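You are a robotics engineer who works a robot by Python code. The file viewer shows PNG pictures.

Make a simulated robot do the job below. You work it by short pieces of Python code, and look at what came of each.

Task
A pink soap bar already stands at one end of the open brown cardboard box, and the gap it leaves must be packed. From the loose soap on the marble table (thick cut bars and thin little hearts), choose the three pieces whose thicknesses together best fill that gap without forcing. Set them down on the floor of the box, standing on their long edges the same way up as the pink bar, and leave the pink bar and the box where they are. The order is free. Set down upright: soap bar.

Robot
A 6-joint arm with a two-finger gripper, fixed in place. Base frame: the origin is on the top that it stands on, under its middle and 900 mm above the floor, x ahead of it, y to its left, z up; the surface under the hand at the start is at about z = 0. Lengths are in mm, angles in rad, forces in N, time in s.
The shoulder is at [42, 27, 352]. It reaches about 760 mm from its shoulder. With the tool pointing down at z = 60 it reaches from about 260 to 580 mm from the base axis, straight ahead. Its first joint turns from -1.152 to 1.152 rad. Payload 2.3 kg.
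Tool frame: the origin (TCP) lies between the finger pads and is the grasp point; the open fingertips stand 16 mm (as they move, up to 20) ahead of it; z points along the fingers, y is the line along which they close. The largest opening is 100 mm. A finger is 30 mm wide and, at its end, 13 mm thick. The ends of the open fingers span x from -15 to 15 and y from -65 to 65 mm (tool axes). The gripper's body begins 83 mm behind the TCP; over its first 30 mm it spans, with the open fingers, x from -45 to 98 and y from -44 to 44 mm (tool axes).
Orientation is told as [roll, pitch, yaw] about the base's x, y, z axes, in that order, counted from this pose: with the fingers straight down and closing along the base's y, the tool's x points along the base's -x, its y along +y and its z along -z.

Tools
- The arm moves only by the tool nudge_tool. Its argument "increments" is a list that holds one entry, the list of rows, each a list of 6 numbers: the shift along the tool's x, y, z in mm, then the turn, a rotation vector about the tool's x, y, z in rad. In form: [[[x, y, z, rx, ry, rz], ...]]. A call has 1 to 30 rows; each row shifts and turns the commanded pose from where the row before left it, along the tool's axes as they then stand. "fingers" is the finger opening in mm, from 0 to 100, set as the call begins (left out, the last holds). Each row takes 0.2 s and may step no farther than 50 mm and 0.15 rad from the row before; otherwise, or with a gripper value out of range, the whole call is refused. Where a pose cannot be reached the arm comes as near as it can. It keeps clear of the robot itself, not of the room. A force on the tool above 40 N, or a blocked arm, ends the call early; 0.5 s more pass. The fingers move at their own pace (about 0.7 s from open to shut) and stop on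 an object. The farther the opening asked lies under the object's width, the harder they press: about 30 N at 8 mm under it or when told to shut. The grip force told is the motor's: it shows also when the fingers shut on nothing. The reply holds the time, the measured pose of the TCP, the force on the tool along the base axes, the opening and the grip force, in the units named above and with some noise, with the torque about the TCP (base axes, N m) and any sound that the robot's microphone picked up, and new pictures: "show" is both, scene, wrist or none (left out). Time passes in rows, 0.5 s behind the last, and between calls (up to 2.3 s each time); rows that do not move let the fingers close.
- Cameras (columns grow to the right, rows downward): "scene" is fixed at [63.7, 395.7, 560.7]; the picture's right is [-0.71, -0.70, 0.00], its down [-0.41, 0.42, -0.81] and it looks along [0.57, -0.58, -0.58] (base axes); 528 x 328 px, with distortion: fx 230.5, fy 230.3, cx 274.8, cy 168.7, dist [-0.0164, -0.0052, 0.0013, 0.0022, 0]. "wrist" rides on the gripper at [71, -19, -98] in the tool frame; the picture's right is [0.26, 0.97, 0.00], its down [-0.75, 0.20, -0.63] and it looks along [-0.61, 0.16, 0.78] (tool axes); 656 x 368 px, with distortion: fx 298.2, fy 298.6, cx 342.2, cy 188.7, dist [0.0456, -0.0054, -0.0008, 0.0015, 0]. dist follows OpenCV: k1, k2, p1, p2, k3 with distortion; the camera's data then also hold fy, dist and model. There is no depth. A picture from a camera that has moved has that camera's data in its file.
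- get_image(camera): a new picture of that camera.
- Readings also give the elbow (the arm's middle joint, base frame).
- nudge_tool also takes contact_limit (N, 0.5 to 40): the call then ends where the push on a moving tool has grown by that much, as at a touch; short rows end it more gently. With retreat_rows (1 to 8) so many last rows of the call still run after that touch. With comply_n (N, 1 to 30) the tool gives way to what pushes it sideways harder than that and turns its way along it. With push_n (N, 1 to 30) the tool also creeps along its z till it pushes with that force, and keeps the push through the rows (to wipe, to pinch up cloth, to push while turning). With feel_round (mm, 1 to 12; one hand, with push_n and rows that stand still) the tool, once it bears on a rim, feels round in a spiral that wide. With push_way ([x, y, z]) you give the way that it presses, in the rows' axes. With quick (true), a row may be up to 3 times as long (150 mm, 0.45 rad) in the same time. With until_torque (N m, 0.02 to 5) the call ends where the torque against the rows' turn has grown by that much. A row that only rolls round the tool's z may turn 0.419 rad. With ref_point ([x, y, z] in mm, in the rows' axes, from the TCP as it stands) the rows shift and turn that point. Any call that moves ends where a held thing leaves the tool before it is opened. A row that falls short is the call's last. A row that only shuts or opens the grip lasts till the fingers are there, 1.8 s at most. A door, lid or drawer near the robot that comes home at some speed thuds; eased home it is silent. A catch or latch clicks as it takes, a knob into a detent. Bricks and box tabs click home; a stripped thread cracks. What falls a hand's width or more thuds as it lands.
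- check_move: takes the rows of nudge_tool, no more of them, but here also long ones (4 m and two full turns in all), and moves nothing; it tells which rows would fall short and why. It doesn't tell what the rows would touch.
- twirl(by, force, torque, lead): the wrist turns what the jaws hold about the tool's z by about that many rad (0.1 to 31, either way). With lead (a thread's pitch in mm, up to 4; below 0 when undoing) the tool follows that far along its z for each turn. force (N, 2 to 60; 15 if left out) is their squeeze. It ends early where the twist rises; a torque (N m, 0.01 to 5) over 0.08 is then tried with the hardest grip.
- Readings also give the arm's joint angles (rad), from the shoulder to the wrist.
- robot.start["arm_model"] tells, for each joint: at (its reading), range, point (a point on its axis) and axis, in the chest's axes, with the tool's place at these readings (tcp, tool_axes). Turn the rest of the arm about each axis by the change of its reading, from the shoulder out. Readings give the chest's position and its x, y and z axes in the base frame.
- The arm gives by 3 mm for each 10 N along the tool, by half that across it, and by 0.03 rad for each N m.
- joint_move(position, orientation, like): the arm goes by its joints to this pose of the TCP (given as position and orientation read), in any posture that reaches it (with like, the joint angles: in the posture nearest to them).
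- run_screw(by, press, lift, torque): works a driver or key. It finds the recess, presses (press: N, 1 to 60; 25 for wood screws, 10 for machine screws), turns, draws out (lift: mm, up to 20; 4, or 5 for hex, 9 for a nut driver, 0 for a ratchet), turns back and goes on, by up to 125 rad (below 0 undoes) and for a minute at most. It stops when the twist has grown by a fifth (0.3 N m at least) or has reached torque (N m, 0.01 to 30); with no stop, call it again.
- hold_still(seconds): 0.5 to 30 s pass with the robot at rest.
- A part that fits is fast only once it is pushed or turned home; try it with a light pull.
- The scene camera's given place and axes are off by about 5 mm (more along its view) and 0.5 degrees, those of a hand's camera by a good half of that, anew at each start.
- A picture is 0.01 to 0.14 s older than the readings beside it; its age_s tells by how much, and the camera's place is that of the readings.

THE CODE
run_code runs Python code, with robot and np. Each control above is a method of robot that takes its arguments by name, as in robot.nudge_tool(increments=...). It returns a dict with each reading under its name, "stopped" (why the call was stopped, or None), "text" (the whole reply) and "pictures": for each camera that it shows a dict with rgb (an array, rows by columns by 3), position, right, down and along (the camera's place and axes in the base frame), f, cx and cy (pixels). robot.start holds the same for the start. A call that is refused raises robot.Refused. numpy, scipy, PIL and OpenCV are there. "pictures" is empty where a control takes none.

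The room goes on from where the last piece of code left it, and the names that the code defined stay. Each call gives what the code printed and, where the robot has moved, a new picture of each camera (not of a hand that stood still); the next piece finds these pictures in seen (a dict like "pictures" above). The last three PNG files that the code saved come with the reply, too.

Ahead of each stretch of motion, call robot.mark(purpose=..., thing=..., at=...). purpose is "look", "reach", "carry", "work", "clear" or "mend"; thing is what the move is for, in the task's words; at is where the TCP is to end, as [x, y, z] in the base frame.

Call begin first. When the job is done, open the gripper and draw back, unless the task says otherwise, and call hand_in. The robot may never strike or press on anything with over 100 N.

Request:
begin()

```text
The code runs in /workdir/runs/start0.
time: 0.0
position: [356.2, 232.3, 338.1]
orientation: [0.001, -0.001, 0.002]
ft_force: [0.1, 0.1, 1.0]
wrist_torque: [0.01, 0.01, 0.04]
width: 100.1
finger_force: 0.0
joint angles: [-0.578, 0.403, 0.0, 1.543, 0.0, 1.196, 0.579]
elbow: [158.9, 101.8, 615.6]
chest position: [1.5, -0.2, 351.6]
chest axes: [[1.0, 0.0, 0.0], [0.0, 1.0, 0.0], [0.0, 0.0, 1.0]]
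at 0 s; pictures: scene, wrist
```

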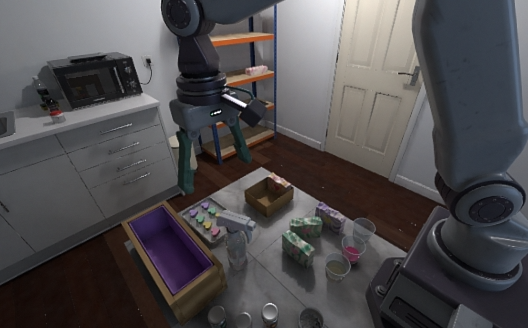

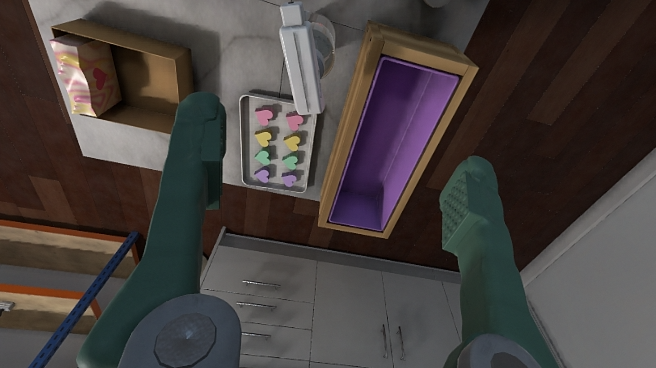

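```python
from PIL import Image
import cv2, json
print(robot.start.keys())
print(robot.start['text'])
print(robot.start['arm_model'])
P=robot.start['pictures']
for k,v in P.items():
    print(k,{a:(b if a!='rgb' else b.shape) for a,b in v.items()})
def up(rgb,name,box=None,s=3):
    im=Image.fromarray(rgb.astype(np.uint8))
    if box: im=im.crop(box)
    im=im.resize((int(im.width*s),int(im.height*s)),Image.BICUBIC); im.save(name)
up(P['scene']['rgb'],'a.png',(220,150,400,300),7)
up(P['scene']['rgb'],'b.png',None,2.6)
up(P['wrist']['rgb'],'c.png',(20,0,360,210),4)
```

```text
dict_keys(['stopped', 'text', 'time', 'position', 'orientation', 'ft_force', 'wrist_torque', 'width', 'finger_force', 'joint angles', 'elbow', 'chest position', 'chest axes', 'pictures', 'arm_model'])
time: 0.0
position: [356.2, 232.3, 338.1]
orientation: [0.001, -0.001, 0.002]
ft_force: [0.1, 0.1, 1.0]
wrist_torque: [0.01, 0.01, 0.04]
width: 100.1
finger_force: 0.0
joint angles: [-0.578, 0.403, 0.0, 1.543, 0.0, 1.196, 0.579]
elbow: [158.9, 101.8, 615.6]
chest position: [1.5, -0.2, 351.6]
chest axes: [[1.0, 0.0, 0.0], [0.0, 1.0, 0.0], [0.0, 0.0, 1.0]]
{'at': [-0.57858, 0.40282, 0.0, 1.5427, -0.00087, 1.1959, 0.57893], 'range': [[-1.11701, 1.11701], [-1.46608, 2.05949], [0.0, 0.0], [0.03491, 2.56563], [-2.86234, 2.86234], [-2.00713, 2.00713], [-3.00197, 3.00197]], 'point': [[0.0, 0.0, -112.0], [41.9, 27.3, 0.0], [71.1, 46.4, 82.0], [159.4, 104.1, 263.0], [228.0, 148.9, 258.8], [356.7, 233.0, 198.3], [356.8, 232.9, 135.3]], 'axis': [[0.0, 0.0, -1.0], [-0.5468, 0.8373, 0.0], [0.0, 0.0, 0.0], [-0.5468, 0.8373, 0.0], [0.7792, 0.5088, -0.3661], [-0.547, 0.8371, -0.0007], [0.0005, -0.0005, -1.0]], 'slides': [False, False, False, False, False, False, False], 'tcp': [356.9, 232.9, -14.7], 'tool_axes': [[-1.0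, 0.0, -0.0005], [0.0, 1.0, -0.0005], [0.0005, -0.0005, -1.0]]}
scene {'position': array([ 63.7, 395.7, 560.7]), 'right': array([-0.7108, -0.7034,  0.    ]), 'down': array([-0.4109,  0.4152, -0.8117]), 'along': array([ 0.571 , -0.5769, -0.5841]), 'f': 230.5, 'cx': 274.8, 'cy': 168.7, 'fy': 230.3, 'dist': array([-0.0164, -0.0052,  0.0013,  0.0022,  0.    ]), 'model': 'radial', 'age_s': 0.021, 'rgb': (328, 528, 3)}
wrist {'position': array([286. , 213.1, 435.9]), 'right': array([-2.585e-01,  9.660e-01, -5.000e-04]), 'down': array([0.749 , 0.2007, 0.6314]), 'along': array([ 0.61  ,  0.1629, -0.7754]), 'f': 298.2, 'cx': 342.2, 'cy': 188.7, 'fy': 298.6, 'dist': array([ 0.0456, -0.0054, -0.0008,  0.0015,  0.    ]), 'model': 'radial', 'age_s': 0.02, 'rgb': (368, 656, 3)}
at 0 s; pictures: a.png, b.png, c.png
```

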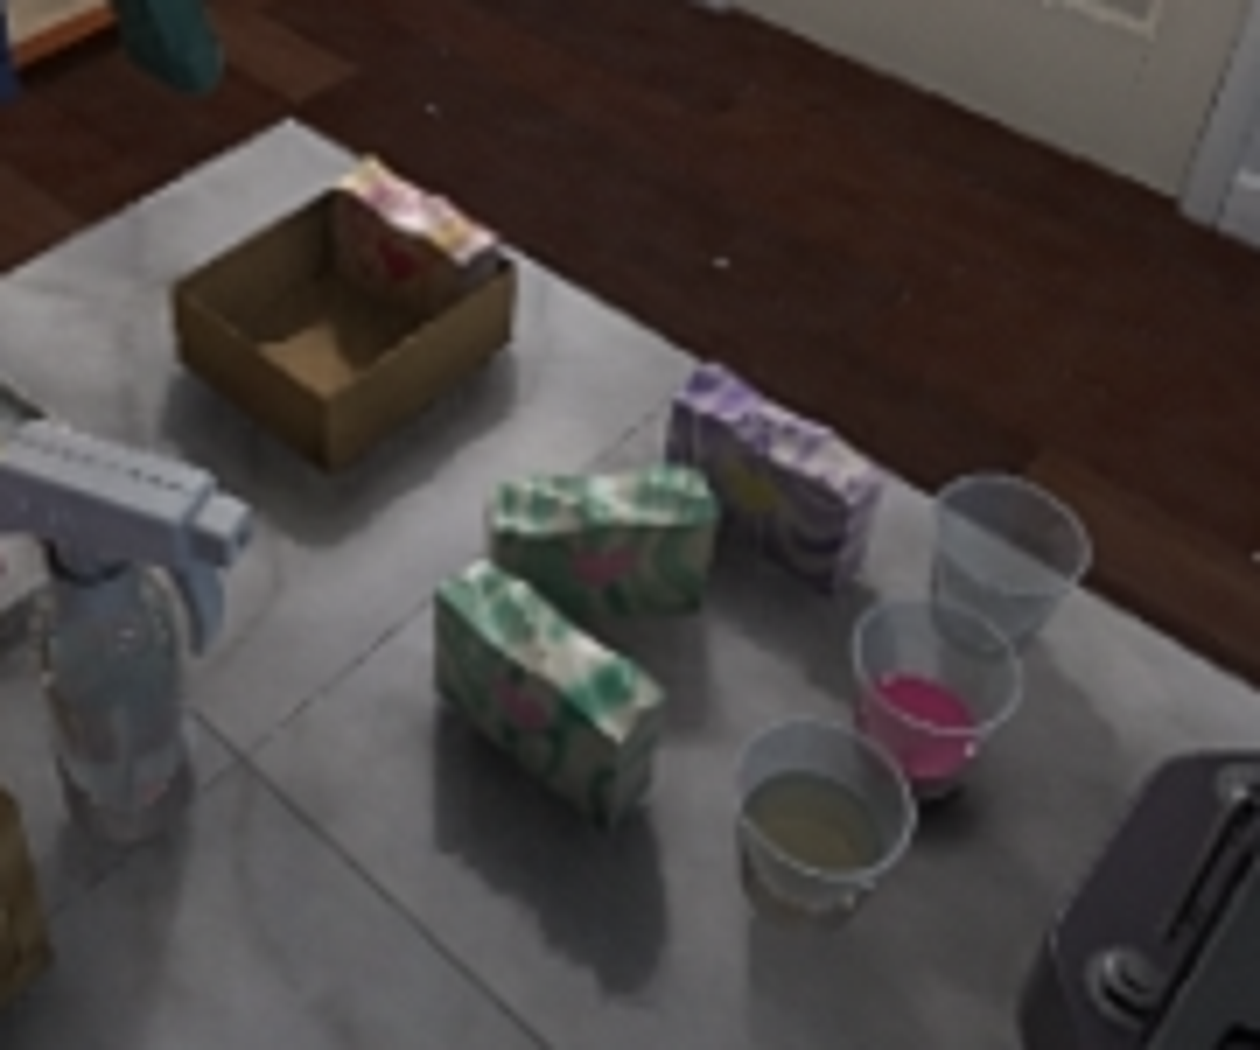

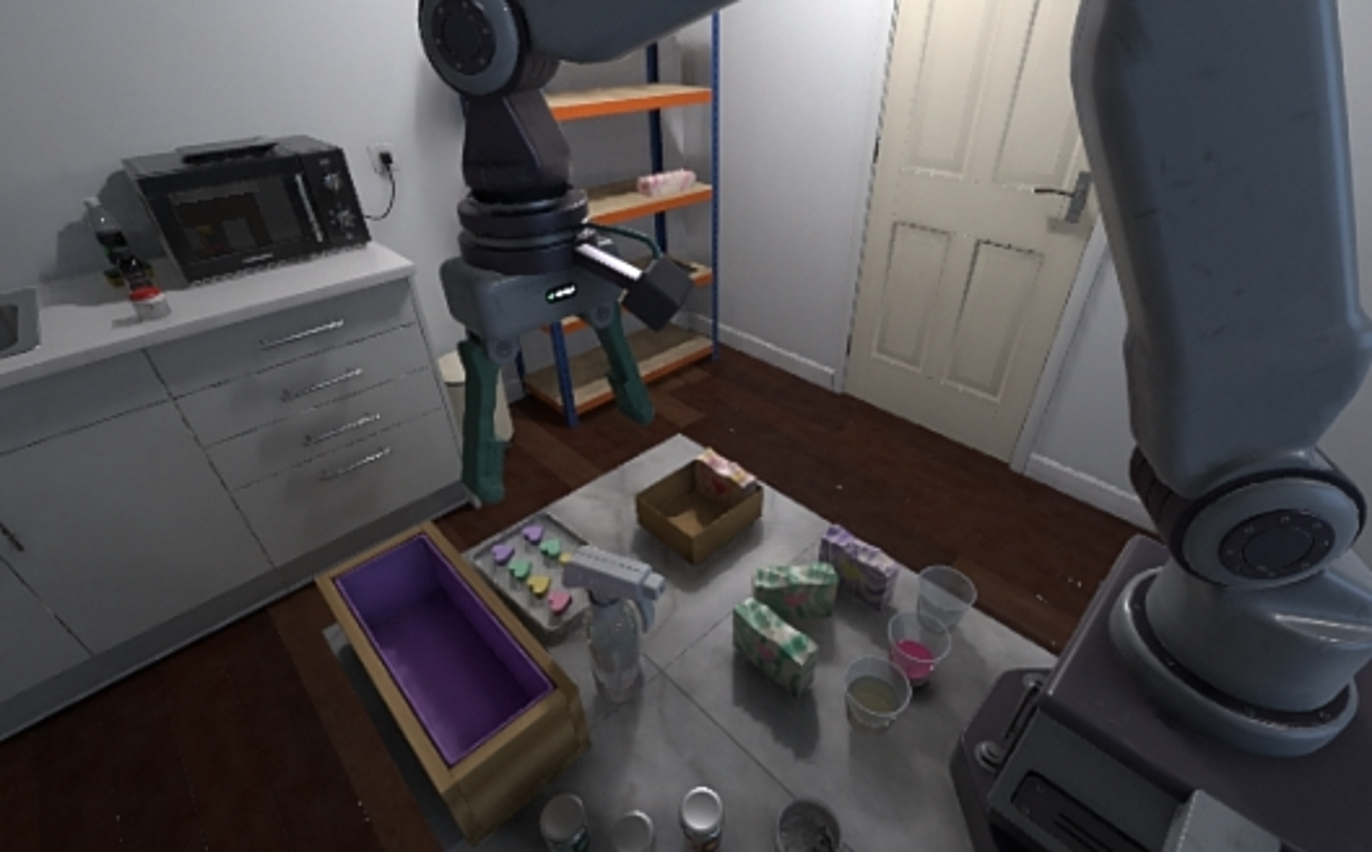

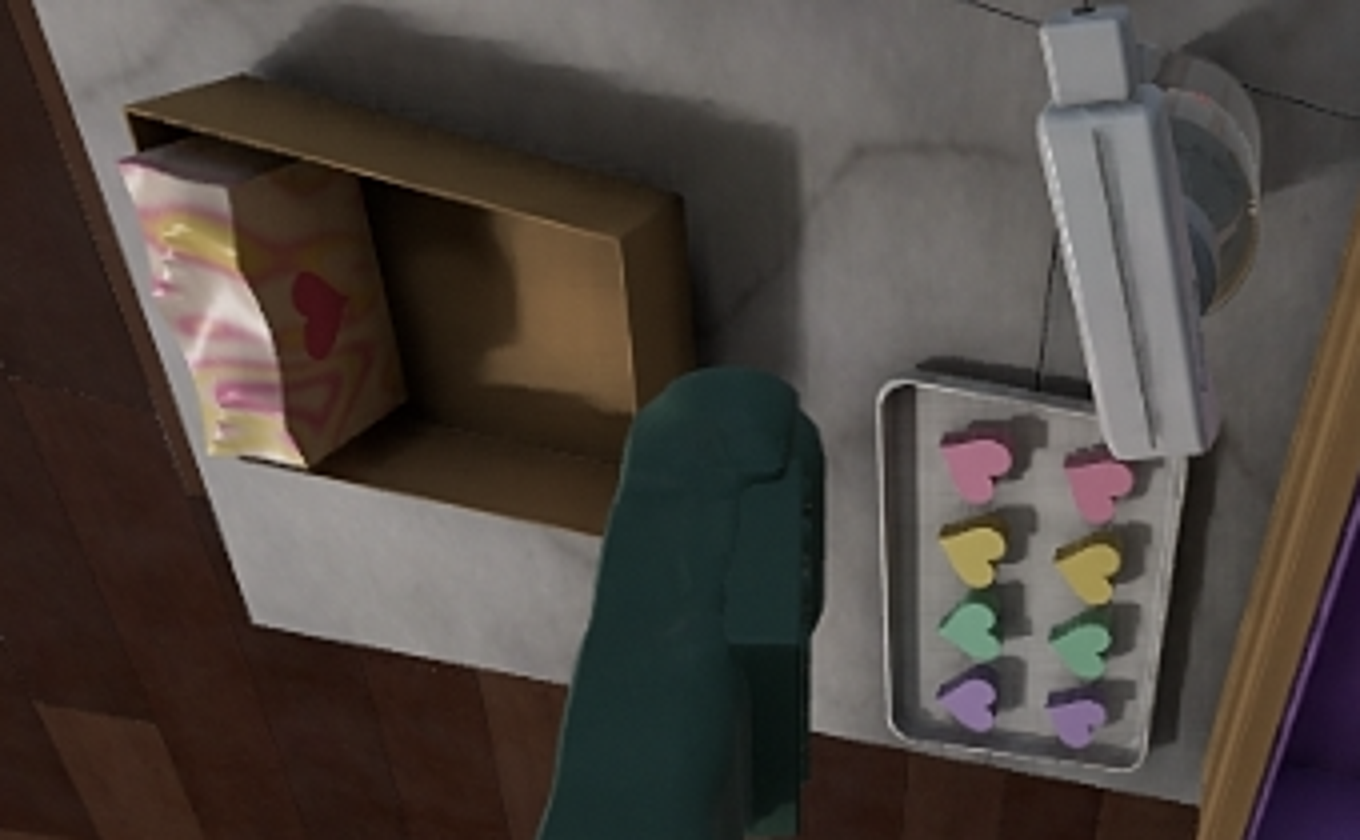

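```python
from scipy.spatial.transform import Rotation as Rot
from PIL import ImageDraw
def Kof(c): return np.array([[c['f'],0,c['cx']],[0,c['fy'],c['cy']],[0,0,1.]])
def Rc(c):
    R=np.array([c['right'],c['down'],c['along']],float); u,s,v=np.linalg.svd(R); return u@v
def ray(c,uv):
    p=cv2.undistortPoints(np.array([[uv]],float),Kof(c),np.array(c['dist'],float))[0,0]
    d=Rc(c).T@np.array([p[0],p[1],1]); return d/np.linalg.norm(d)
def onz(c,uv,z):
    d=ray(c,uv); o=np.array(c['position'],float); return o+d*(z-o[2])/d[2]
def proj(c,X):
    X=np.atleast_2d(np.array(X,float)); Y=(X-np.array(c['position']))@Rc(c).T
    return cv2.projectPoints(Y,np.zeros(3),np.zeros(3),Kof(c),np.array(c['dist'],float))[0][:,0]
def tri(*obs):
    A=np.zeros((3,3));b=np.zeros(3)
    for c,uv in obs:
        d=ray(c,uv);M=np.eye(3)-np.outer(d,d);A+=M;b+=M@np.array(c['position'])
    X=np.linalg.solve(A,b)
    return X,[np.round(proj(c,X)[0]-uv,1) for c,uv in obs]
def px(u,v,box,s): return ((u+0.5)/s+box[0]-0.5,(v+0.5)/s+box[1]-0.5)
np.set_printoptions(precision=2,suppress=True)
S0=P['scene'];W0=P['wrist']
sa=lambda u,v:px(u,v,(220,150),7)
wc=lambda u,v:px(u,v,(20,0),4)
print('rim near pink',tri((S0,sa(515,262)),(W0,wc(126,108))))
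print('rim near free',tri((S0,sa(327,400)),(W0,wc(619,238))))
print('bot near free',tri((S0,sa(329,472)),(W0,wc(682,196))))
print('bot near pink',tri((S0,sa(511,338)),(W0,wc(243,74))))
print('table corner',tri((S0,sa(290,118)),(W0,wc(252,623))))
print('pink top',tri((S0,sa(460,264)),(W0,wc(228,187))))
print('pink top',tri((S0,sa(498,241)),(W0,wc(120,161))))
print('pink top',tri((S0,sa(372,157)),(W0,wc(210,455))))
print('pink top',tri((S0,sa(338,184)),(W0,wc(305,466))))
for n,uv in dict(rimfarfree=(175,288),rimfarpink=(345,185)).items(): print(n,onz(S0,sa(*uv),50))
for n,uv in dict(g1a=(437,700),g1b=(610,828),g1c=(648,790),g2a=(705,612),pa=(835,595),pb=(862,565)).items(): print(n,onz(S0,sa(*uv),0))
for n,uv in dict(g1a=(436,590),g1a2=(482,560),g1b=(618,742),g1c=(665,695),g2a=(718,520),g2b=(695,468),g2c=(492,530),g2d=(497,480),pa=(850,520),pb=(882,482),pc=(710,365),pd=(672,400)).items(): print(n,onz(S0,sa(*uv),60))
r=robot.get_image(camera='scene'); print(r.keys(), r['text'])
```

```text
rim near pink (array([455.49, -94.21,  33.18]), [array([ 0.4, -0.2]), array([2. , 0.8])])
rim near free (array([457.7 ,  34.84,  25.33]), [array([ 0.4, -0.1]), array([1.1, 0.9])])
bot near free (array([455.46,  37.4 , -19.41]), [array([ 0.3, -0.1]), array([0.8, 0.7])])
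bot near pink (array([456.78, -96.7 , -21.31]), [array([ 0.4, -0.2]), array([1.9, 0.9])])
table corner (array([ 716.68, -175.51,  -48.85]), [array([ 0.2, -0.1]), array([0.7, 0.3])])
pink top (array([467.52, -66.5 ,  41.43]), [array([ 0.5, -0.3]), array([2.2, 1. ])])
pink top (array([471.1 , -99.04,  35.11]), [array([ 0.4, -0.3]), array([2.2, 0.8])])
pink top (array([ 570.74, -105.9 ,   32.04]), [array([ 0.1, -0.1]), array([0.5, 0.2])])
pink top (array([566.8 , -76.13,  31.6 ]), [array([ 0.1, -0. ]), array([0.4, 0.2])])
rimfarfree [546.05  52.38  50.  ]
rimfarpink [546.29 -61.22  50.  ]
g1a [324.64 103.62   0.  ]
g1b [241.13  98.43   0.  ]
g1c [240.56  75.98   0.  ]
g2a [273.74  -7.05   0.  ]
pa [239.55 -53.22   0.  ]
pb [239.9  -75.34   0.  ]
g1a [330.15  99.84  60.  ]
g1a2 [327.3   76.79  60.  ]
g1b [240.3  102.78  60.  ]
g1c [240.12  75.89  60.  ]
g2a [273.86  -4.29  60.  ]
g2b [296.75 -20.47  60.  ]
g2c [334.46  62.9   60.  ]
g2d [350.41  41.88  60.  ]
pa [236.44 -41.29  60.  ]
pb [237.88 -67.97  60.  ]
pc [328.05 -74.92  60.  ]
pd [327.01 -45.54  60.  ]
dict_keys(['stopped', 'text', 'taken', 'pictures']) taken
at 0 s; pictures: none, as the robot has not moved
```

```python
def avg(cam,n=8):
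    cs=[robot.get_image(camera=cam)['pictures'][cam] for i in range(n)]
    c=dict(cs[0]); c['rgb']=np.mean([x['rgb'].astype(float) for x in cs],0)
    for k in ['position','right','down','along']: c[k]=np.mean([x[k] for x in cs],0)
    print(cam,'noise',np.std(cs[0]['rgb']-c['rgb']))
    return c
S0=avg('scene');W0=avg('wrist')
for n,a,b in [('bot near free',(329,472),(682,196)),('bot near pink',(511,338),(243,74)),('table corner',(290,118),(252,623))]:
    print(n,onz(S0,sa(*a),0),onz(W0,wc(*b),0))
print('bot far free',onz(S0,sa(180,362),0))
print('pink bottom',onz(W0,wc(407,400),2),onz(W0,wc(360,180),2))
for z in (45,50,55):
    print(z,[onz(W0,wc(*p),z) for p in [(126,108),(619,238),(635,410),(600,535),(240,457)]])
    print(z,[onz(S0,sa(*p),z) for p in [(515,262),(327,400),(175,288)]])
for z in (55,60,65):
    print('pink',z,[onz(W0,wc(*p),z) for p in [(228,187),(120,161),(210,455),(305,466)]])
def g(rgb,gm=0.65): return 255*(np.clip(rgb,0,255)/255)**gm
up(g(S0['rgb']),'a.png',(230,160,360,280),10)
up(g(W0['rgb']),'c.png',(40,10,210,145),8)
```

```text
scene noise 0.7226806945352268
wrist noise 2.0233451689438615
bot near free [442.95  50.34   0.  ] [447.61  43.96   0.  ]
bot near pink [442.68 -76.62   0.  ] [448.32 -84.17   0.  ]
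table corner [ 664.78 -128.77    0.  ] [ 672.83 -137.26    0.  ]
bot far free [548.14  52.43   0.  ]
pink bottom [548.21 -56.14   2.  ] [470.83 -55.58   2.  ]
45 [array([450.2 , -87.01,  45.  ]), array([448.74,  42.22,  45.  ]), array([505.47,  42.19,  45.  ]), array([558.67,  26.32,  45.  ]), array([559.55, -86.89,  45.  ])]
45 [array([446.8 , -81.28,  45.  ]), array([443.93,  49.3 ,  45.  ]), array([550.77,  49.02,  45.  ])]
50 [array([448.1 , -83.17,  50.  ]), array([446.66,  44.41,  50.  ]), array([502.66,  44.37,  50.  ]), array([555.19,  28.71,  50.  ]), array([556.05, -83.06,  50.  ])]
50 [array([443.08, -76.66,  50.  ]), array([440.24,  52.65,  50.  ]), array([546.05,  52.38,  50.  ])]
55 [array([446.  , -79.34,  55.  ]), array([444.58,  46.6 ,  55.  ]), array([499.86,  46.56,  55.  ]), array([551.7,  31.1,  55. ]), array([552.55, -79.22,  55.  ])]
55 [array([439.37, -72.03,  55.  ]), array([436.55,  56.01,  55.  ]), array([541.33,  55.74,  55.  ])]
pink 55 [array([460.78, -58.92,  55.  ]), array([461.6 , -85.54,  55.  ]), array([554.4 , -88.28,  55.  ]), array([550.36, -59.84,  55.  ])]
pink 60 [array([458.48, -55.35,  60.  ]), array([459.29, -81.62,  60.  ]), array([550.88, -84.32,  60.  ]), array([546.89, -56.26,  60.  ])]
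pink 65 [array([456.19, -51.78,  65.  ]), array([456.99, -77.7 ,  65.  ]), array([547.36, -80.37,  65.  ]), array([543.42, -52.68,  65.  ])]
at 0 s; pictures: a.png, c.png
```

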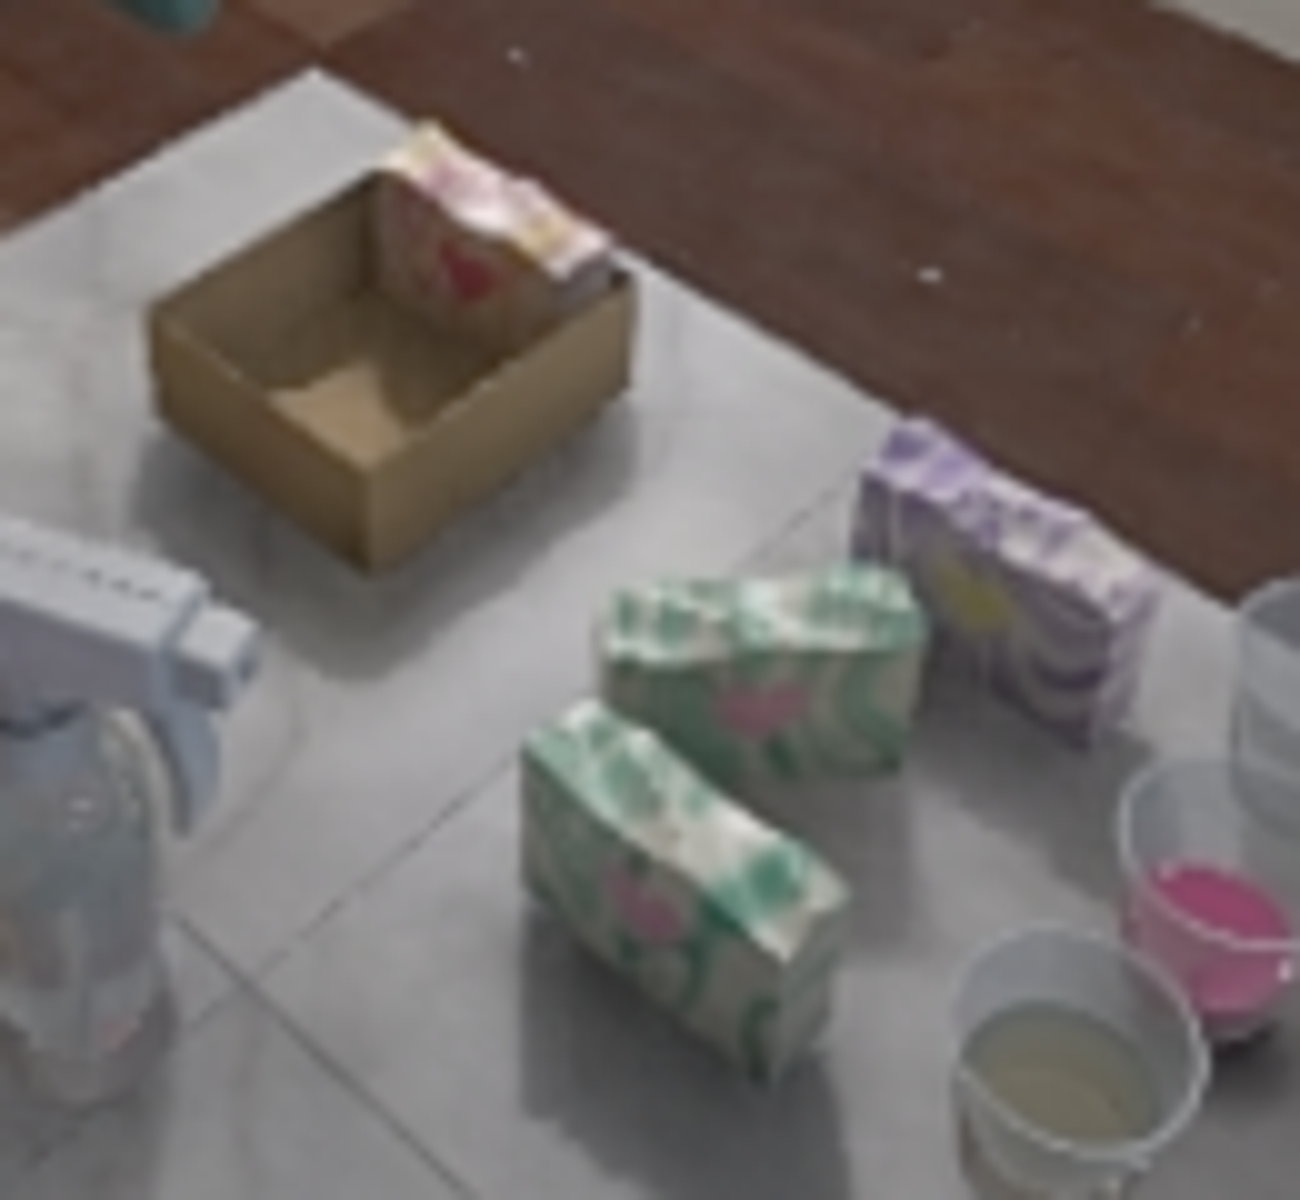

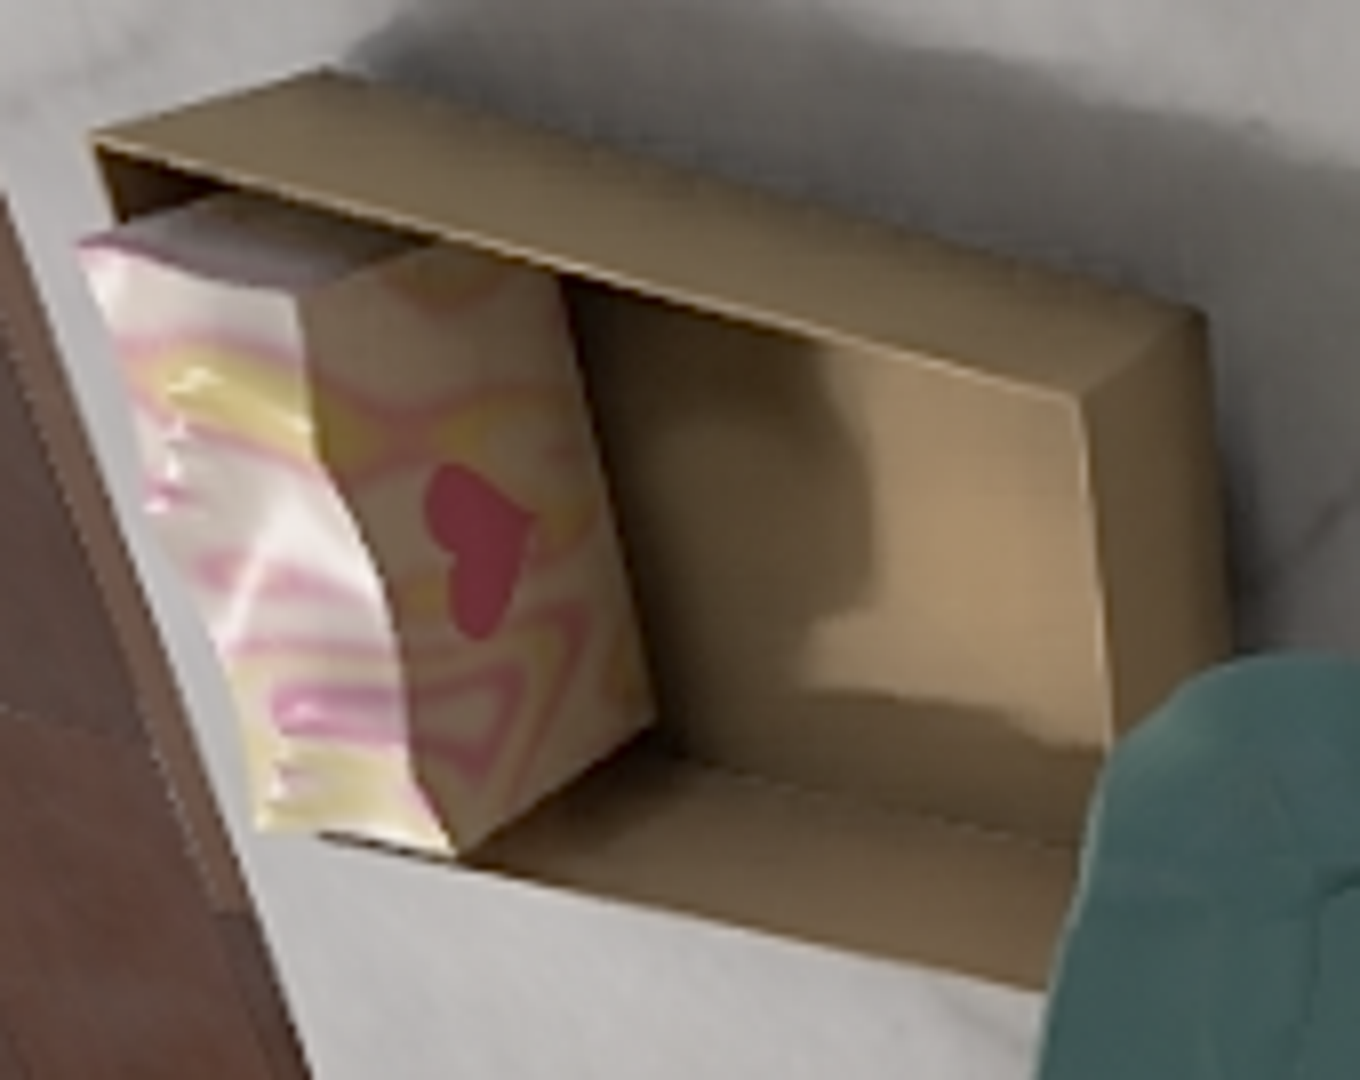

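```python
print('nozzle',tri((S0,sa(250,508)),(W0,wc(1043,25))))
print('head back',tri((S0,px(580,545,(0,0),2.6)),(W0,wc(1115,457))))
for n,t,b in [('c1',(826,797),(810,870)),('c2',(936,667),(915,755)),('c3',(1010,537),(985,625))]:
    print(n,onz(S0,sa(*b),0),[onz(S0,sa(*t),z) for z in (50,60,70)])
R0=np.diag([-1.,1,-1])
def Rof(o): return Rot.from_euler('xyz',o).as_matrix()@R0
cmd={'p':np.array(robot.start['position'],float),'R':Rof([0,0,0])}
def rows_for(poses,p=None,R=None):
    p=cmd['p'].copy() if p is None else p; R=cmd['R'].copy() if R is None else R
    rows=[]
    for q,Q in poses:
        rows.append([float(x) for x in np.r_[R.T@(q-p),Rot.from_matrix(R.T@Q).as_rotvec()]]); p,R=q,Q
    return rows
def path(ctrl,R1,step=40,rstep=0.13,rot=(0,1),n=None):
    # Bezier curve from the commanded pose through control points, eased
    from math import comb
    C=np.array([cmd['p']]+[np.array(c,float) for c in ctrl]); k=len(C)-1
    t=np.linspace(0,1,400); B=sum(comb(k,i)*((1-t)**(k-i)*t**i)[:,None]*C[i] for i in range(k+1))
    L=np.r_[0,np.cumsum(np.linalg.norm(np.diff(B,axis=0),axis=1))]+t*1e-6
    rv=Rot.from_matrix(cmd['R'].T@R1).as_rotvec()
    for N in ([n] if n else range(2,31)):
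        v=np.minimum(1,np.minimum(np.arange(N)+1,N-np.arange(N))/2.5); s=np.cumsum(v)/v.sum()
        ps=np.array([np.interp(s*L[-1],L,B[:,j]) for j in range(3)]).T
        a=np.clip((s-rot[0])/(rot[1]-rot[0]),0,1)
        poses=[(ps[i],cmd['R']@Rot.from_rotvec(rv*a[i]).as_matrix()) for i in range(N)]
        r=np.array(rows_for(poses))
        if np.linalg.norm(r[:,:3],axis=1).max()<=step and np.linalg.norm(r[:,3:],axis=1).max()<=rstep: break
    return poses
def run(poses,**kw):
    global last
    last=robot.nudge_tool(increments=[rows_for(poses)],**kw)
    cmd['p'],cmd['R']=poses[-1][0].copy(),poses[-1][1].copy()
    print(last['text']); print('cmd',cmd['p'],'stopped',last['stopped'])
    return last
ps=path([[330,60,338],[286,-62,215]],Rof([0,0,np.pi/2]))
print(len(ps)); print(robot.check_move(increments=[rows_for(ps+[(np.array([286,-62,64.]),ps[-1][1]),(np.array([502,-40,150.]),ps[-1][1]),(np.array([502,-40,64.]),ps[-1][1])])])['text'])
```

```text
nozzle (array([337.26, 178.25, 164.44]), [array([ 0.9, -0.1]), array([1.9, 2.6])])
head back (array([423.06, 205.94, 162.01]), [array([0.8, 0.2]), array([1. , 1.9])])
c1 [178.98  60.23   0.  ] [array([179.46,  63.45,  50.  ]), array([177.19,  69.95,  60.  ]), array([174.92,  76.46,  70.  ])]
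c2 [175.94  -8.76   0.  ] [array([179.25, -11.  ,  50.  ]), array([176.99,  -3.04,  60.  ]), array([174.73,   4.93,  70.  ])]
c3 [186.45 -83.92   0.  ] [array([189.27, -87.6 ,  50.  ]), array([186.81, -78.13,  60.  ]), array([184.35, -68.67,  70.  ])]
14
every row is in reach
at 0 s; pictures: scene, wrist
```

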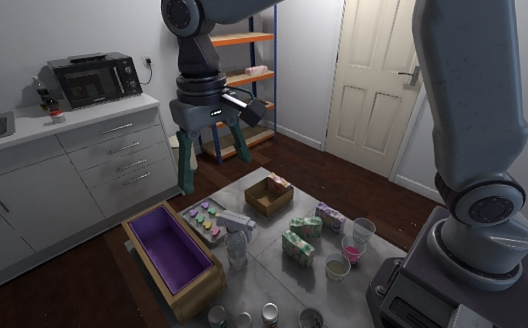

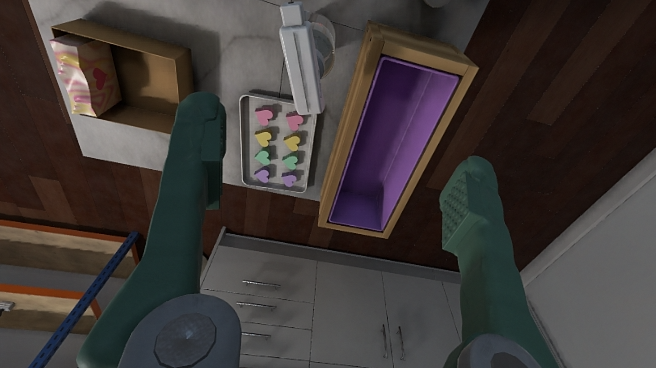

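```python
robot.mark(purpose='reach',thing='purple soap bar',at=[286,-62,215])
run(ps,fingers=100)
W1=avg('wrist');S1=avg('scene')
print(W1['position'])
up(g(W1['rgb']),'a.png',None,2.2)
```

```text
time: 3.3
position: [284.6, -61.5, 213.1]
orientation: [0.001, -0.001, 1.571]
ft_force: [0.2, 0.8, -0.1]
wrist_torque: [-0.01, -0.03, -0.02]
width: 100.1
finger_force: 0.0
joint angles: [0.213, 0.278, 0.0, 2.384, 0.002, 0.482, -1.787]
elbow: [154.8, -31.9, 629.2]
joints allow a turn about the tool's z of: [4.712, -1.222]
chest position: [1.5, -0.2, 351.6]
chest axes: [[1.0, 0.0, 0.0], [0.0, 1.0, 0.0], [0.0, 0.0, 1.0]]
cmd [286. -62. 215.] stopped None
wrist noise 3.175815273735494
scene noise 0.7252111106014207
[ 304.2 -134.3  312.7]
at 3 s; pictures: scene, wrist, a.png
```

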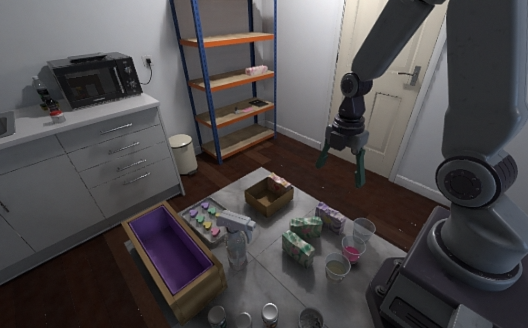

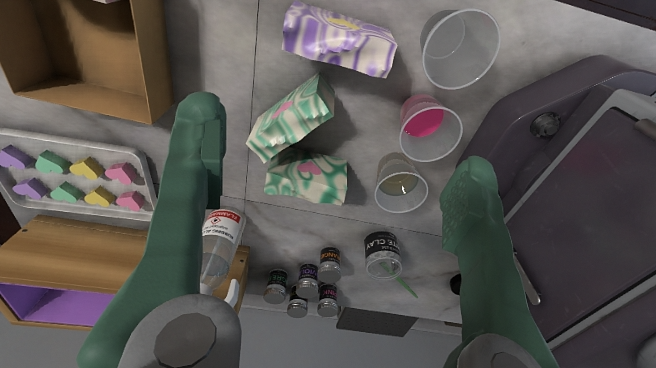

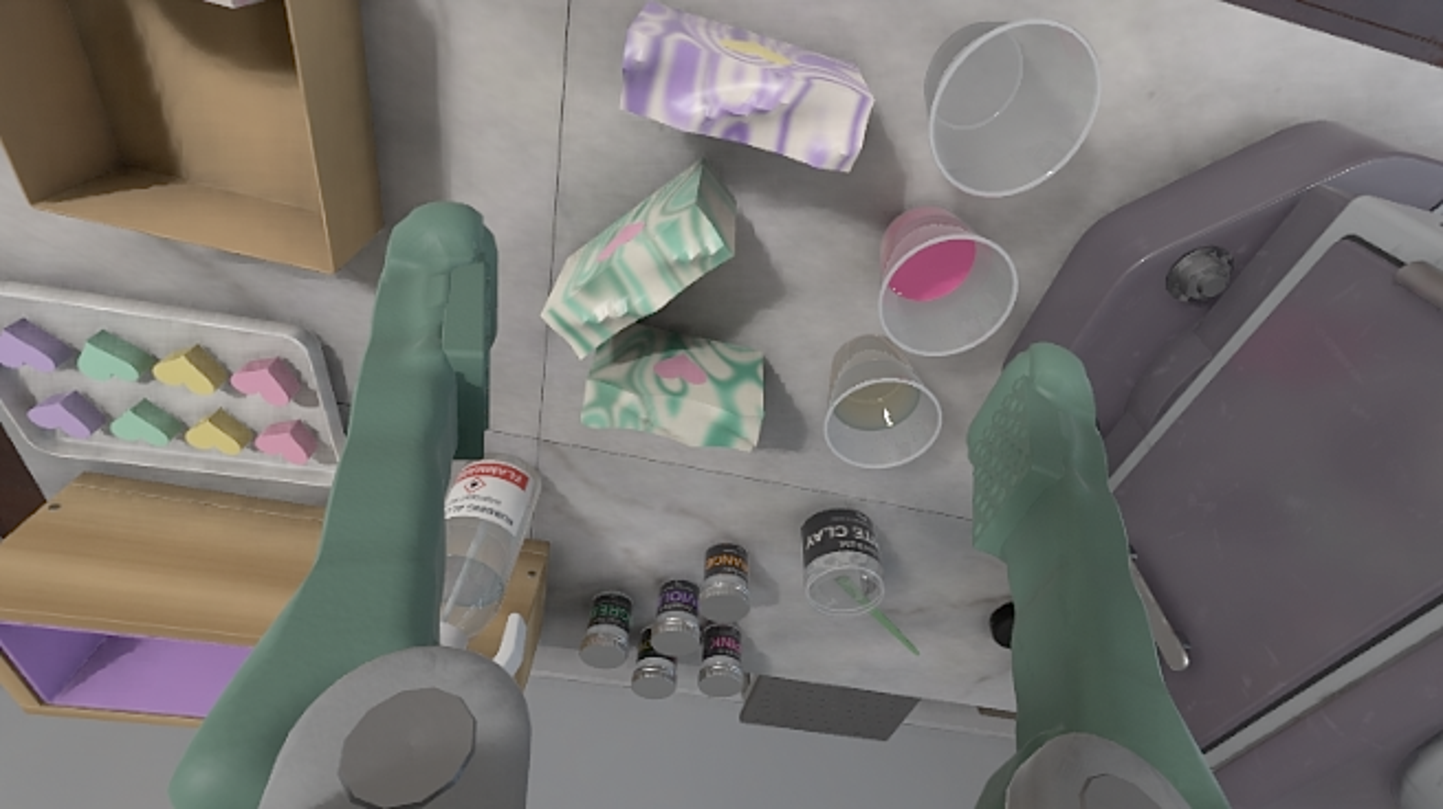

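```python
up(g(W1['rgb'],0.8),'a.png',(270,0,410,90),10)
up(g(W1['rgb'],0.8),'b.png',(235,65,365,215),8)
up(g(W1['rgb']),'c.png',(0,0,180,230),5)
```

```text
at 3 s; pictures: a.png, b.png, c.png
```

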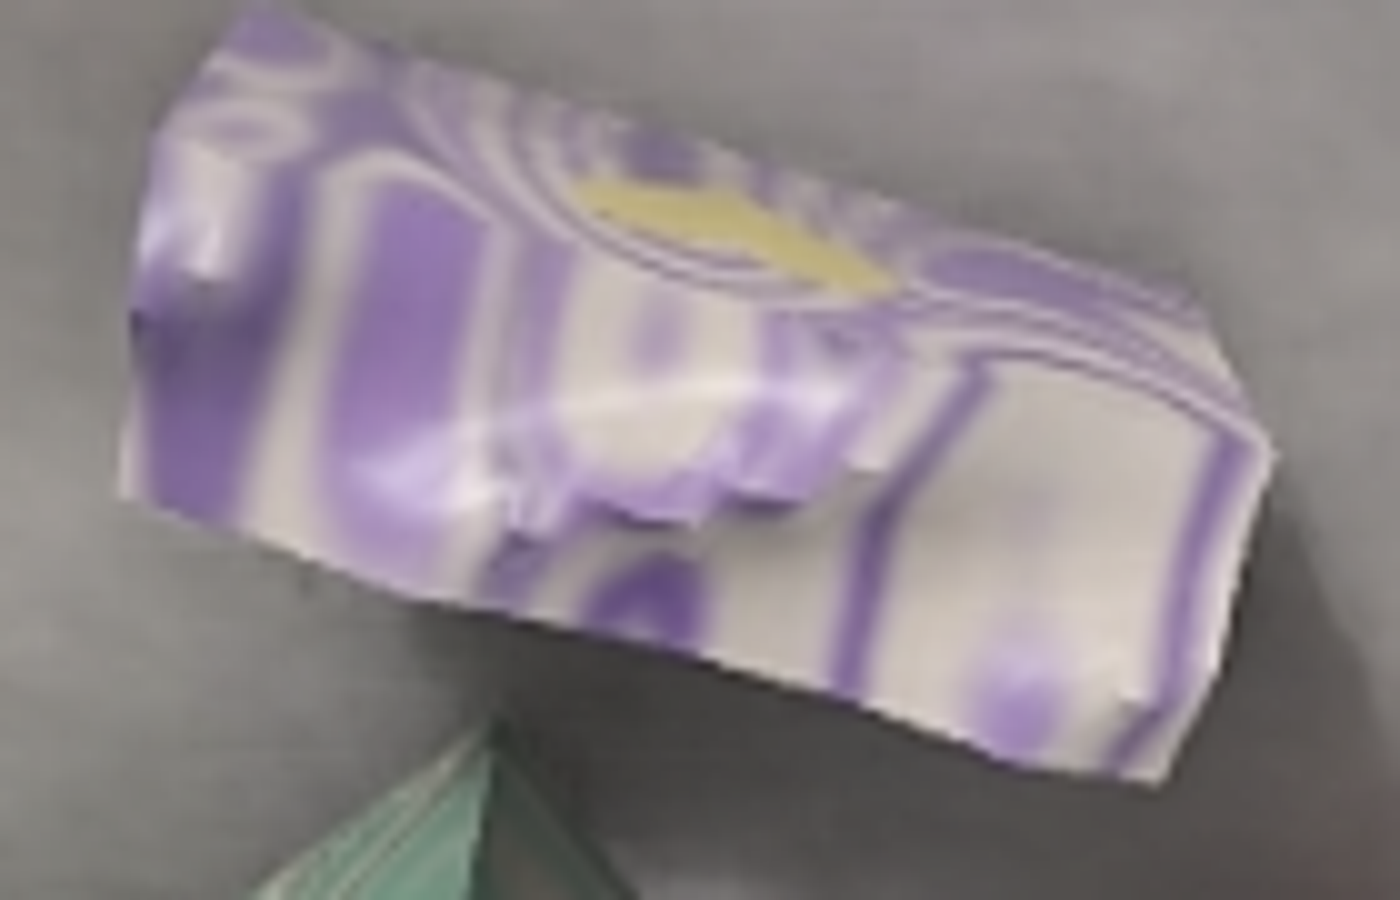

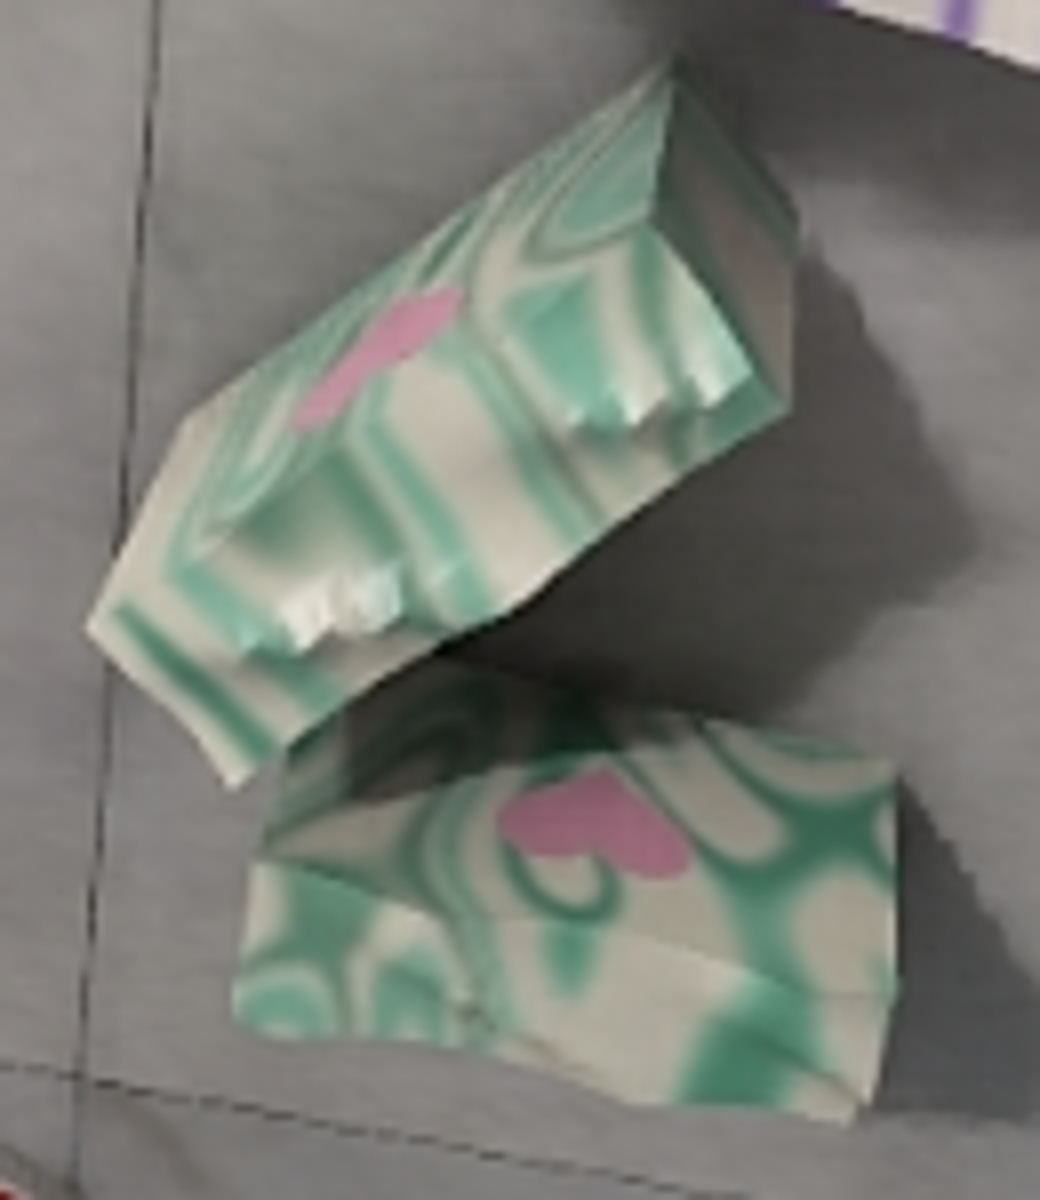

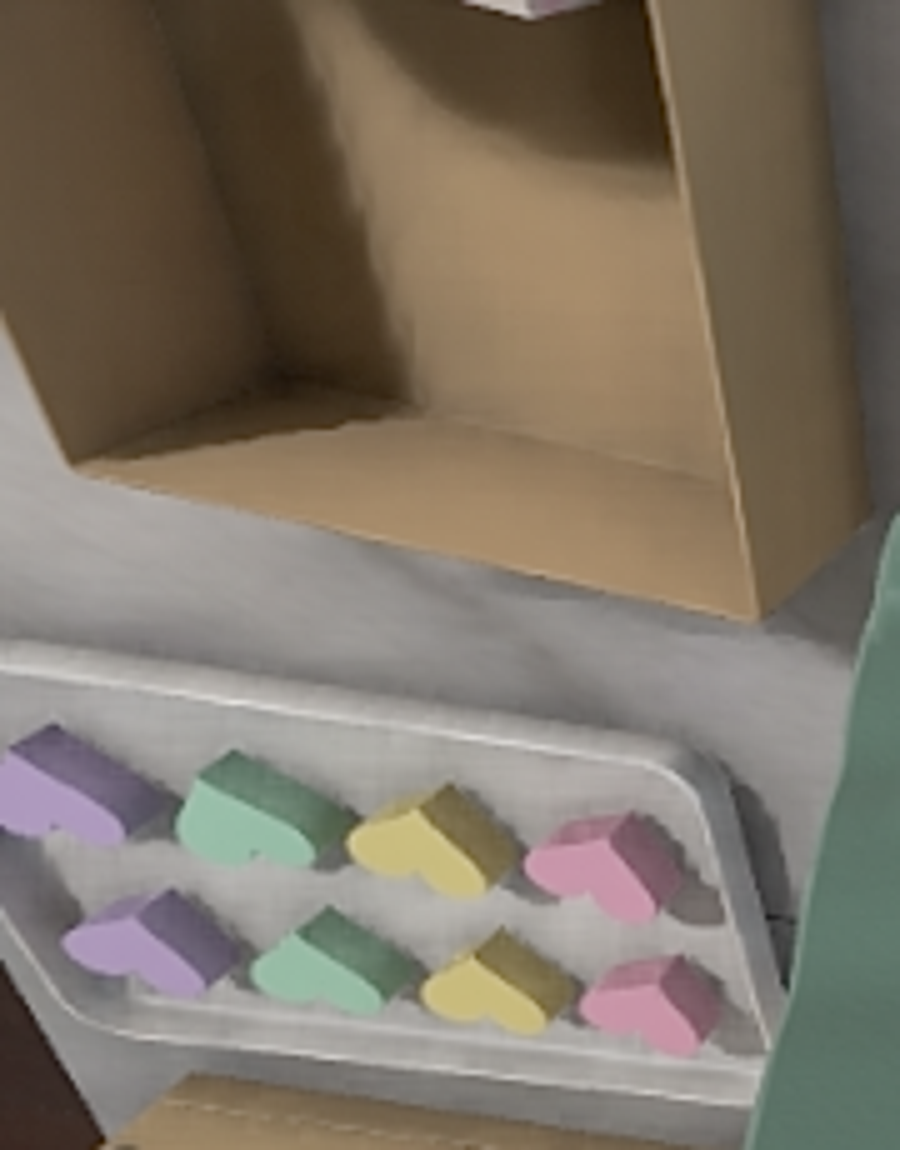

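```python
from scipy.optimize import least_squares
views={'S0':S0,'W0':W0,'W1':W1}
OBS=[]
def add(v,box,s,d):
    for k,uv in d.items(): OBS.append((v,k,np.array(px(*uv,box,s))))
add('W0',(40,10),8,dict(rnp=(88,135),rnf=(1080,398),bnf=(1205,312),bnp=(322,66),knf=(297,293),knw=(78,243),kff=(455,857),kfw=(256,830)))
add('W0',(20,0),4,dict(h1=(940,447),h2=(938,540),h3=(936,628),h4=(936,703),h5=(1063,472),h6=(1054,570),h7=(1049,647),h8=(1046,716),tc=(252,623)))
add('W1',(0,0),5,dict(rnf=(758,622),rff=(72,468),bnf=(872,512),knf=(528,19),h1=(607,843),h2=(415,815),h3=(198,780),h4=(10,755),h5=(648,985),h6=(470,960),h7=(295,938),h8=(135,917)))
add('S0',(230,160),10,dict(rnf=(368,472),rff=(148,312),rnp=(638,275),bnf=(370,577),bnp=(630,385),bff=(157,415),tc=(314,68),knf=(557,278),knw=(613,243),kfw=(430,120),kff=(385,163),
   p1=(915,420),p2=(862,470),p4=(1163,585),g2a=(928,638),g2b=(893,568),g2c=(603,660),g2ba=(903,772),g1a=(522,745),g1b=(585,700),g1c=(783,960),g1d=(850,893),g1bd=(826,1027)))
add('S0',(220,150),7,dict(cross=(240,757)))
add('W1',(270,0),10,dict(p1=(158,128),p2=(120,497),p4=(1275,452)))
add('W1',(235,65),8,dict(cross=(78,1077),g2a=(790,408),g2b=(650,220),g2c=(232,790),g2ba=(800,222),g1a=(232,1015),g1b=(254,862),g1c=(860,1122),g1d=(897,995),g1bd=(897,760)))
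ontable=['bnf','bnp','bff','tc','cross','g2ba','g1bd']
vert=[('rnf','bnf'),('rnp','bnp'),('rff','bff'),('g2a','g2ba'),('g1d','g1bd')]
def corr(c,e):
    R=Rc(c); d=dict(c); d['position']=np.array(c['position'])+R.T@e[:3]
    R2=Rot.from_rotvec(e[3:]).as_matrix()@R; d['right'],d['down'],d['along']=R2; return d
def bundle(verbose=True):
    global EW,ES,PT,CV,ZT
    names=sorted({k for _,k,_ in OBS}); wv=[v for v in views if v[0]=='W']
    X0=[]
    for n in names:
        o=[(views[v],uv) for v,k,uv in OBS if k==n]; X0.append(onz(*o[-1],0 if n in ontable else 50))
    def unpack(x):
        cv={v:(corr(views[v],x[:6]+x[13+6*wv.index(v):19+6*wv.index(v)]) if v[0]=='W' else corr(views[v],x[6:12])) for v in views}
        return cv,dict(zip(names,x[13+6*len(wv):].reshape(-1,3)))
    def f(x):
        cv,pt=unpack(x); r=[]
        for v in views:
            o=[(k,uv) for vv,k,uv in OBS if vv==v]
            if o: r+=list(((proj(cv[v],[pt[k] for k,_ in o])-np.array([uv for _,uv in o]))/0.45).ravel())
        r+=list(x[:6]/np.array([2,2,2.5,.004,.004,.004]))+list(x[6:12]/np.array([4,4,6,.007,.007,.007]))+[x[12]/1.5]
        for i in range(len(wv)): r+=list(x[13+6*i:19+6*i]/np.array([.4,.4,.4,.0012,.0012,.0012]))
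        r+=[(pt[n][2]-x[12])/0.3 for n in ontable]
        for a,b in vert: r+=list((pt[a]-pt[b])[:2]/0.3)
        r+=[(pt['rnf'][2]-pt[k][2])/0.2 for k in ('rnp','rff')]
        return np.array(r)
    x0=np.r_[np.zeros(13+6*len(wv)),np.ravel(X0)]
    s=least_squares(f,x0,loss='soft_l1',f_scale=2,x_scale='jac'); CV,PT=unpack(s.x); EW,ES,ZT=s.x[:6],s.x[6:12],s.x[12]
    sd=np.sqrt(np.diag(np.linalg.pinv(s.jac.T@s.jac)))
    print('EW',EW[:3],EW[3:]*1000,'sd',sd[:3],sd[3:6]*1000,'\nES',ES[:3],ES[3:]*1000,'zt',ZT,'cost',s.cost)
    if verbose:
        for i,n in enumerate(names): print(n,PT[n],sd[13+6*len(wv)+3*i:][:3],[(v,np.round(proj(CV[v],PT[n])[0]-uv,1).tolist()) for v,k,uv in OBS if k==n])
bundle()
```

```text
EW [ 0.92  0.01 -1.53] [ 1.27  3.97 -0.27] sd [1.34 1.38 1.83] [2.92 2.96 2.91] 
ES [ 3.51 -1.64  4.42] [-6.39  1.93  0.76] zt -0.44934567805604847 cost 22.2969056626117
bff [556.21  43.15  -0.45] [1.14 1.11 1.44] [('S0', [-0.1, -0.0])]
bnf [447.09  42.74  -0.45] [0.76 0.91 1.43] [('W0', [0.2, -0.2]), ('W1', [-0.1, 0.3]), ('S0', [0.1, 0.2])]
bnp [447.95 -86.76  -0.39] [0.98 1.2  1.44] [('W0', [0.3, 0.2]), ('S0', [0.3, -0.1])]
cross [366.38 166.83  -0.54] [1.16 1.62 1.44] [('S0', [0.2, -0.3]), ('W1', [-0.0, 0.3])]
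g1a [334.58  91.96  59.16] [1.09 1.44 1.69] [('S0', [0.1, 0.0]), ('W1', [-0.0, 0.0])]
g1b [334.54  66.97  56.35] [1.07 1.37 1.73] [('S0', [0.0, 0.0]), ('W1', [-0.0, 0.0])]
g1bd [245.63  66.05  -0.52] [1.41 1.33 1.43] [('S0', [0.2, -0.3]), ('W1', [-0.2, 0.2])]
g1c [244.74  91.91  55.94] [1.46 1.55 1.66] [('S0', [0.5, 0.1]), ('W1', [-0.2, 0.0])]
g1d [245.68  66.09  57.35] [1.41 1.34 1.57] [('S0', [-0.1, -0.1]), ('W1', [0.2, -0.0])]
g2a [280.83 -14.72  57.36] [1.23 1.15 1.76] [('S0', [-0.6, 0.3]), ('W1', [0.1, 0.2])]
g2b [301.09 -32.26  57.41] [1.16 1.21 2.05] [('S0', [0.7, 0.2]), ('W1', [-0.2, 0.0])]
g2ba [280.81 -14.57  -0.36] [1.24 1.14 1.44] [('S0', [-0.4, 0.1]), ('W1', [0.2, -0.5])]
g2c [338.22  54.4   58.66] [1.05 1.35 1.77] [('S0', [0.3, 0.2]), ('W1', [-0.1, 0.0])]
h1 [505.99 135.82  17.86] [1.02 1.14 1.76] [('W0', [-0.0, 0.1]), ('W1', [0.1, -0.0])]
h2 [545.71 137.9   18.47] [1.16 1.19 1.8 ] [('W0', [-0.1, 0.3]), ('W1', [0.2, -0.0])]
h3 [588.9  139.92  18.24] [1.39 1.28 1.86] [('W0', [-0.3, 0.9]), ('W1', [0.3, -0.0])]
h4 [625.56 143.23  18.34] [1.53 1.33 1.89] [('W0', [0.1, -0.3]), ('W1', [-0.1, 0.0])]
h5 [504.3  181.32  18.11] [1.12 1.27 1.84] [('W0', [-0.1, 0.3]), ('W1', [0.2, -0.0])]
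h6 [545.69 183.91  17.94] [1.28 1.34 1.88] [('W0', [0.2, -0.6]), ('W1', [-0.4, 0.0])]
h7 [583.94 186.77  17.92] [1.41 1.39 1.91] [('W0', [0.1, -0.3]), ('W1', [-0.1, 0.0])]
h8 [619.16 190.31  16.88] [1.66 1.52 1.98] [('W0', [0.3, -1.3]), ('W1', [-0.4, 0.1])]
kff [548.86 -59.31  58.45] [6.96 7.13 9.6 ] [('W0', [-0.1, -0.1]), ('S0', [-0.7, 0.2])]
kfw [544.88 -80.36  69.03] [7.03 7.83 9.59] [('W0', [-0.1, -0.0]), ('S0', [-0.3, 0.1])]
knf [457.71 -56.47  61.21] [0.84 0.91 1.54] [('W0', [-0.0, 0.2]), ('W1', [0.1, -0.0]), ('S0', [0.3, -0.0])]
knw [460.5  -86.46  57.11] [3.42 5.48 6.84] [('W0', [-0.0, -0.0]), ('S0', [-0.0, 0.0])]
p1 [334.35 -85.33  59.36] [1.08 1.11 2.29] [('S0', [-0.1, -0.1]), ('W1', [0.0, -0.0])]
p2 [334.34 -58.74  56.24] [1.06 1.12 2.15] [('S0', [-0.1, -0.0]), ('W1', [0.0, -0.0])]
p4 [245.41 -84.77  53.26] [1.47 1.24 2.14] [('S0', [-0.1, -0.0]), ('W1', [0.0, -0.0])]
rff [556.22  43.16  49.34] [1.11 1.07 1.44] [('W1', [0.1, -0.1]), ('S0', [-0.3, -0.5])]
rnf [447.02  42.9   49.33] [0.75 0.9  1.43] [('W0', [-0.1, 0.1]), ('W1', [0.1, -0.3]), ('S0', [-0.1, -0.3])]
rnp [448.02 -86.65  49.31] [0.97 1.2  1.44] [('W0', [-0.2, -0.0]), ('S0', [0.1, 0.2])]
tc [ 674.24 -140.77   -0.45] [1.97 1.91 1.44] [('W0', [0.0, 0.0]), ('S0', [0.2, -0.1])]
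at 3 s; pictures: none, as the robot has not moved
```

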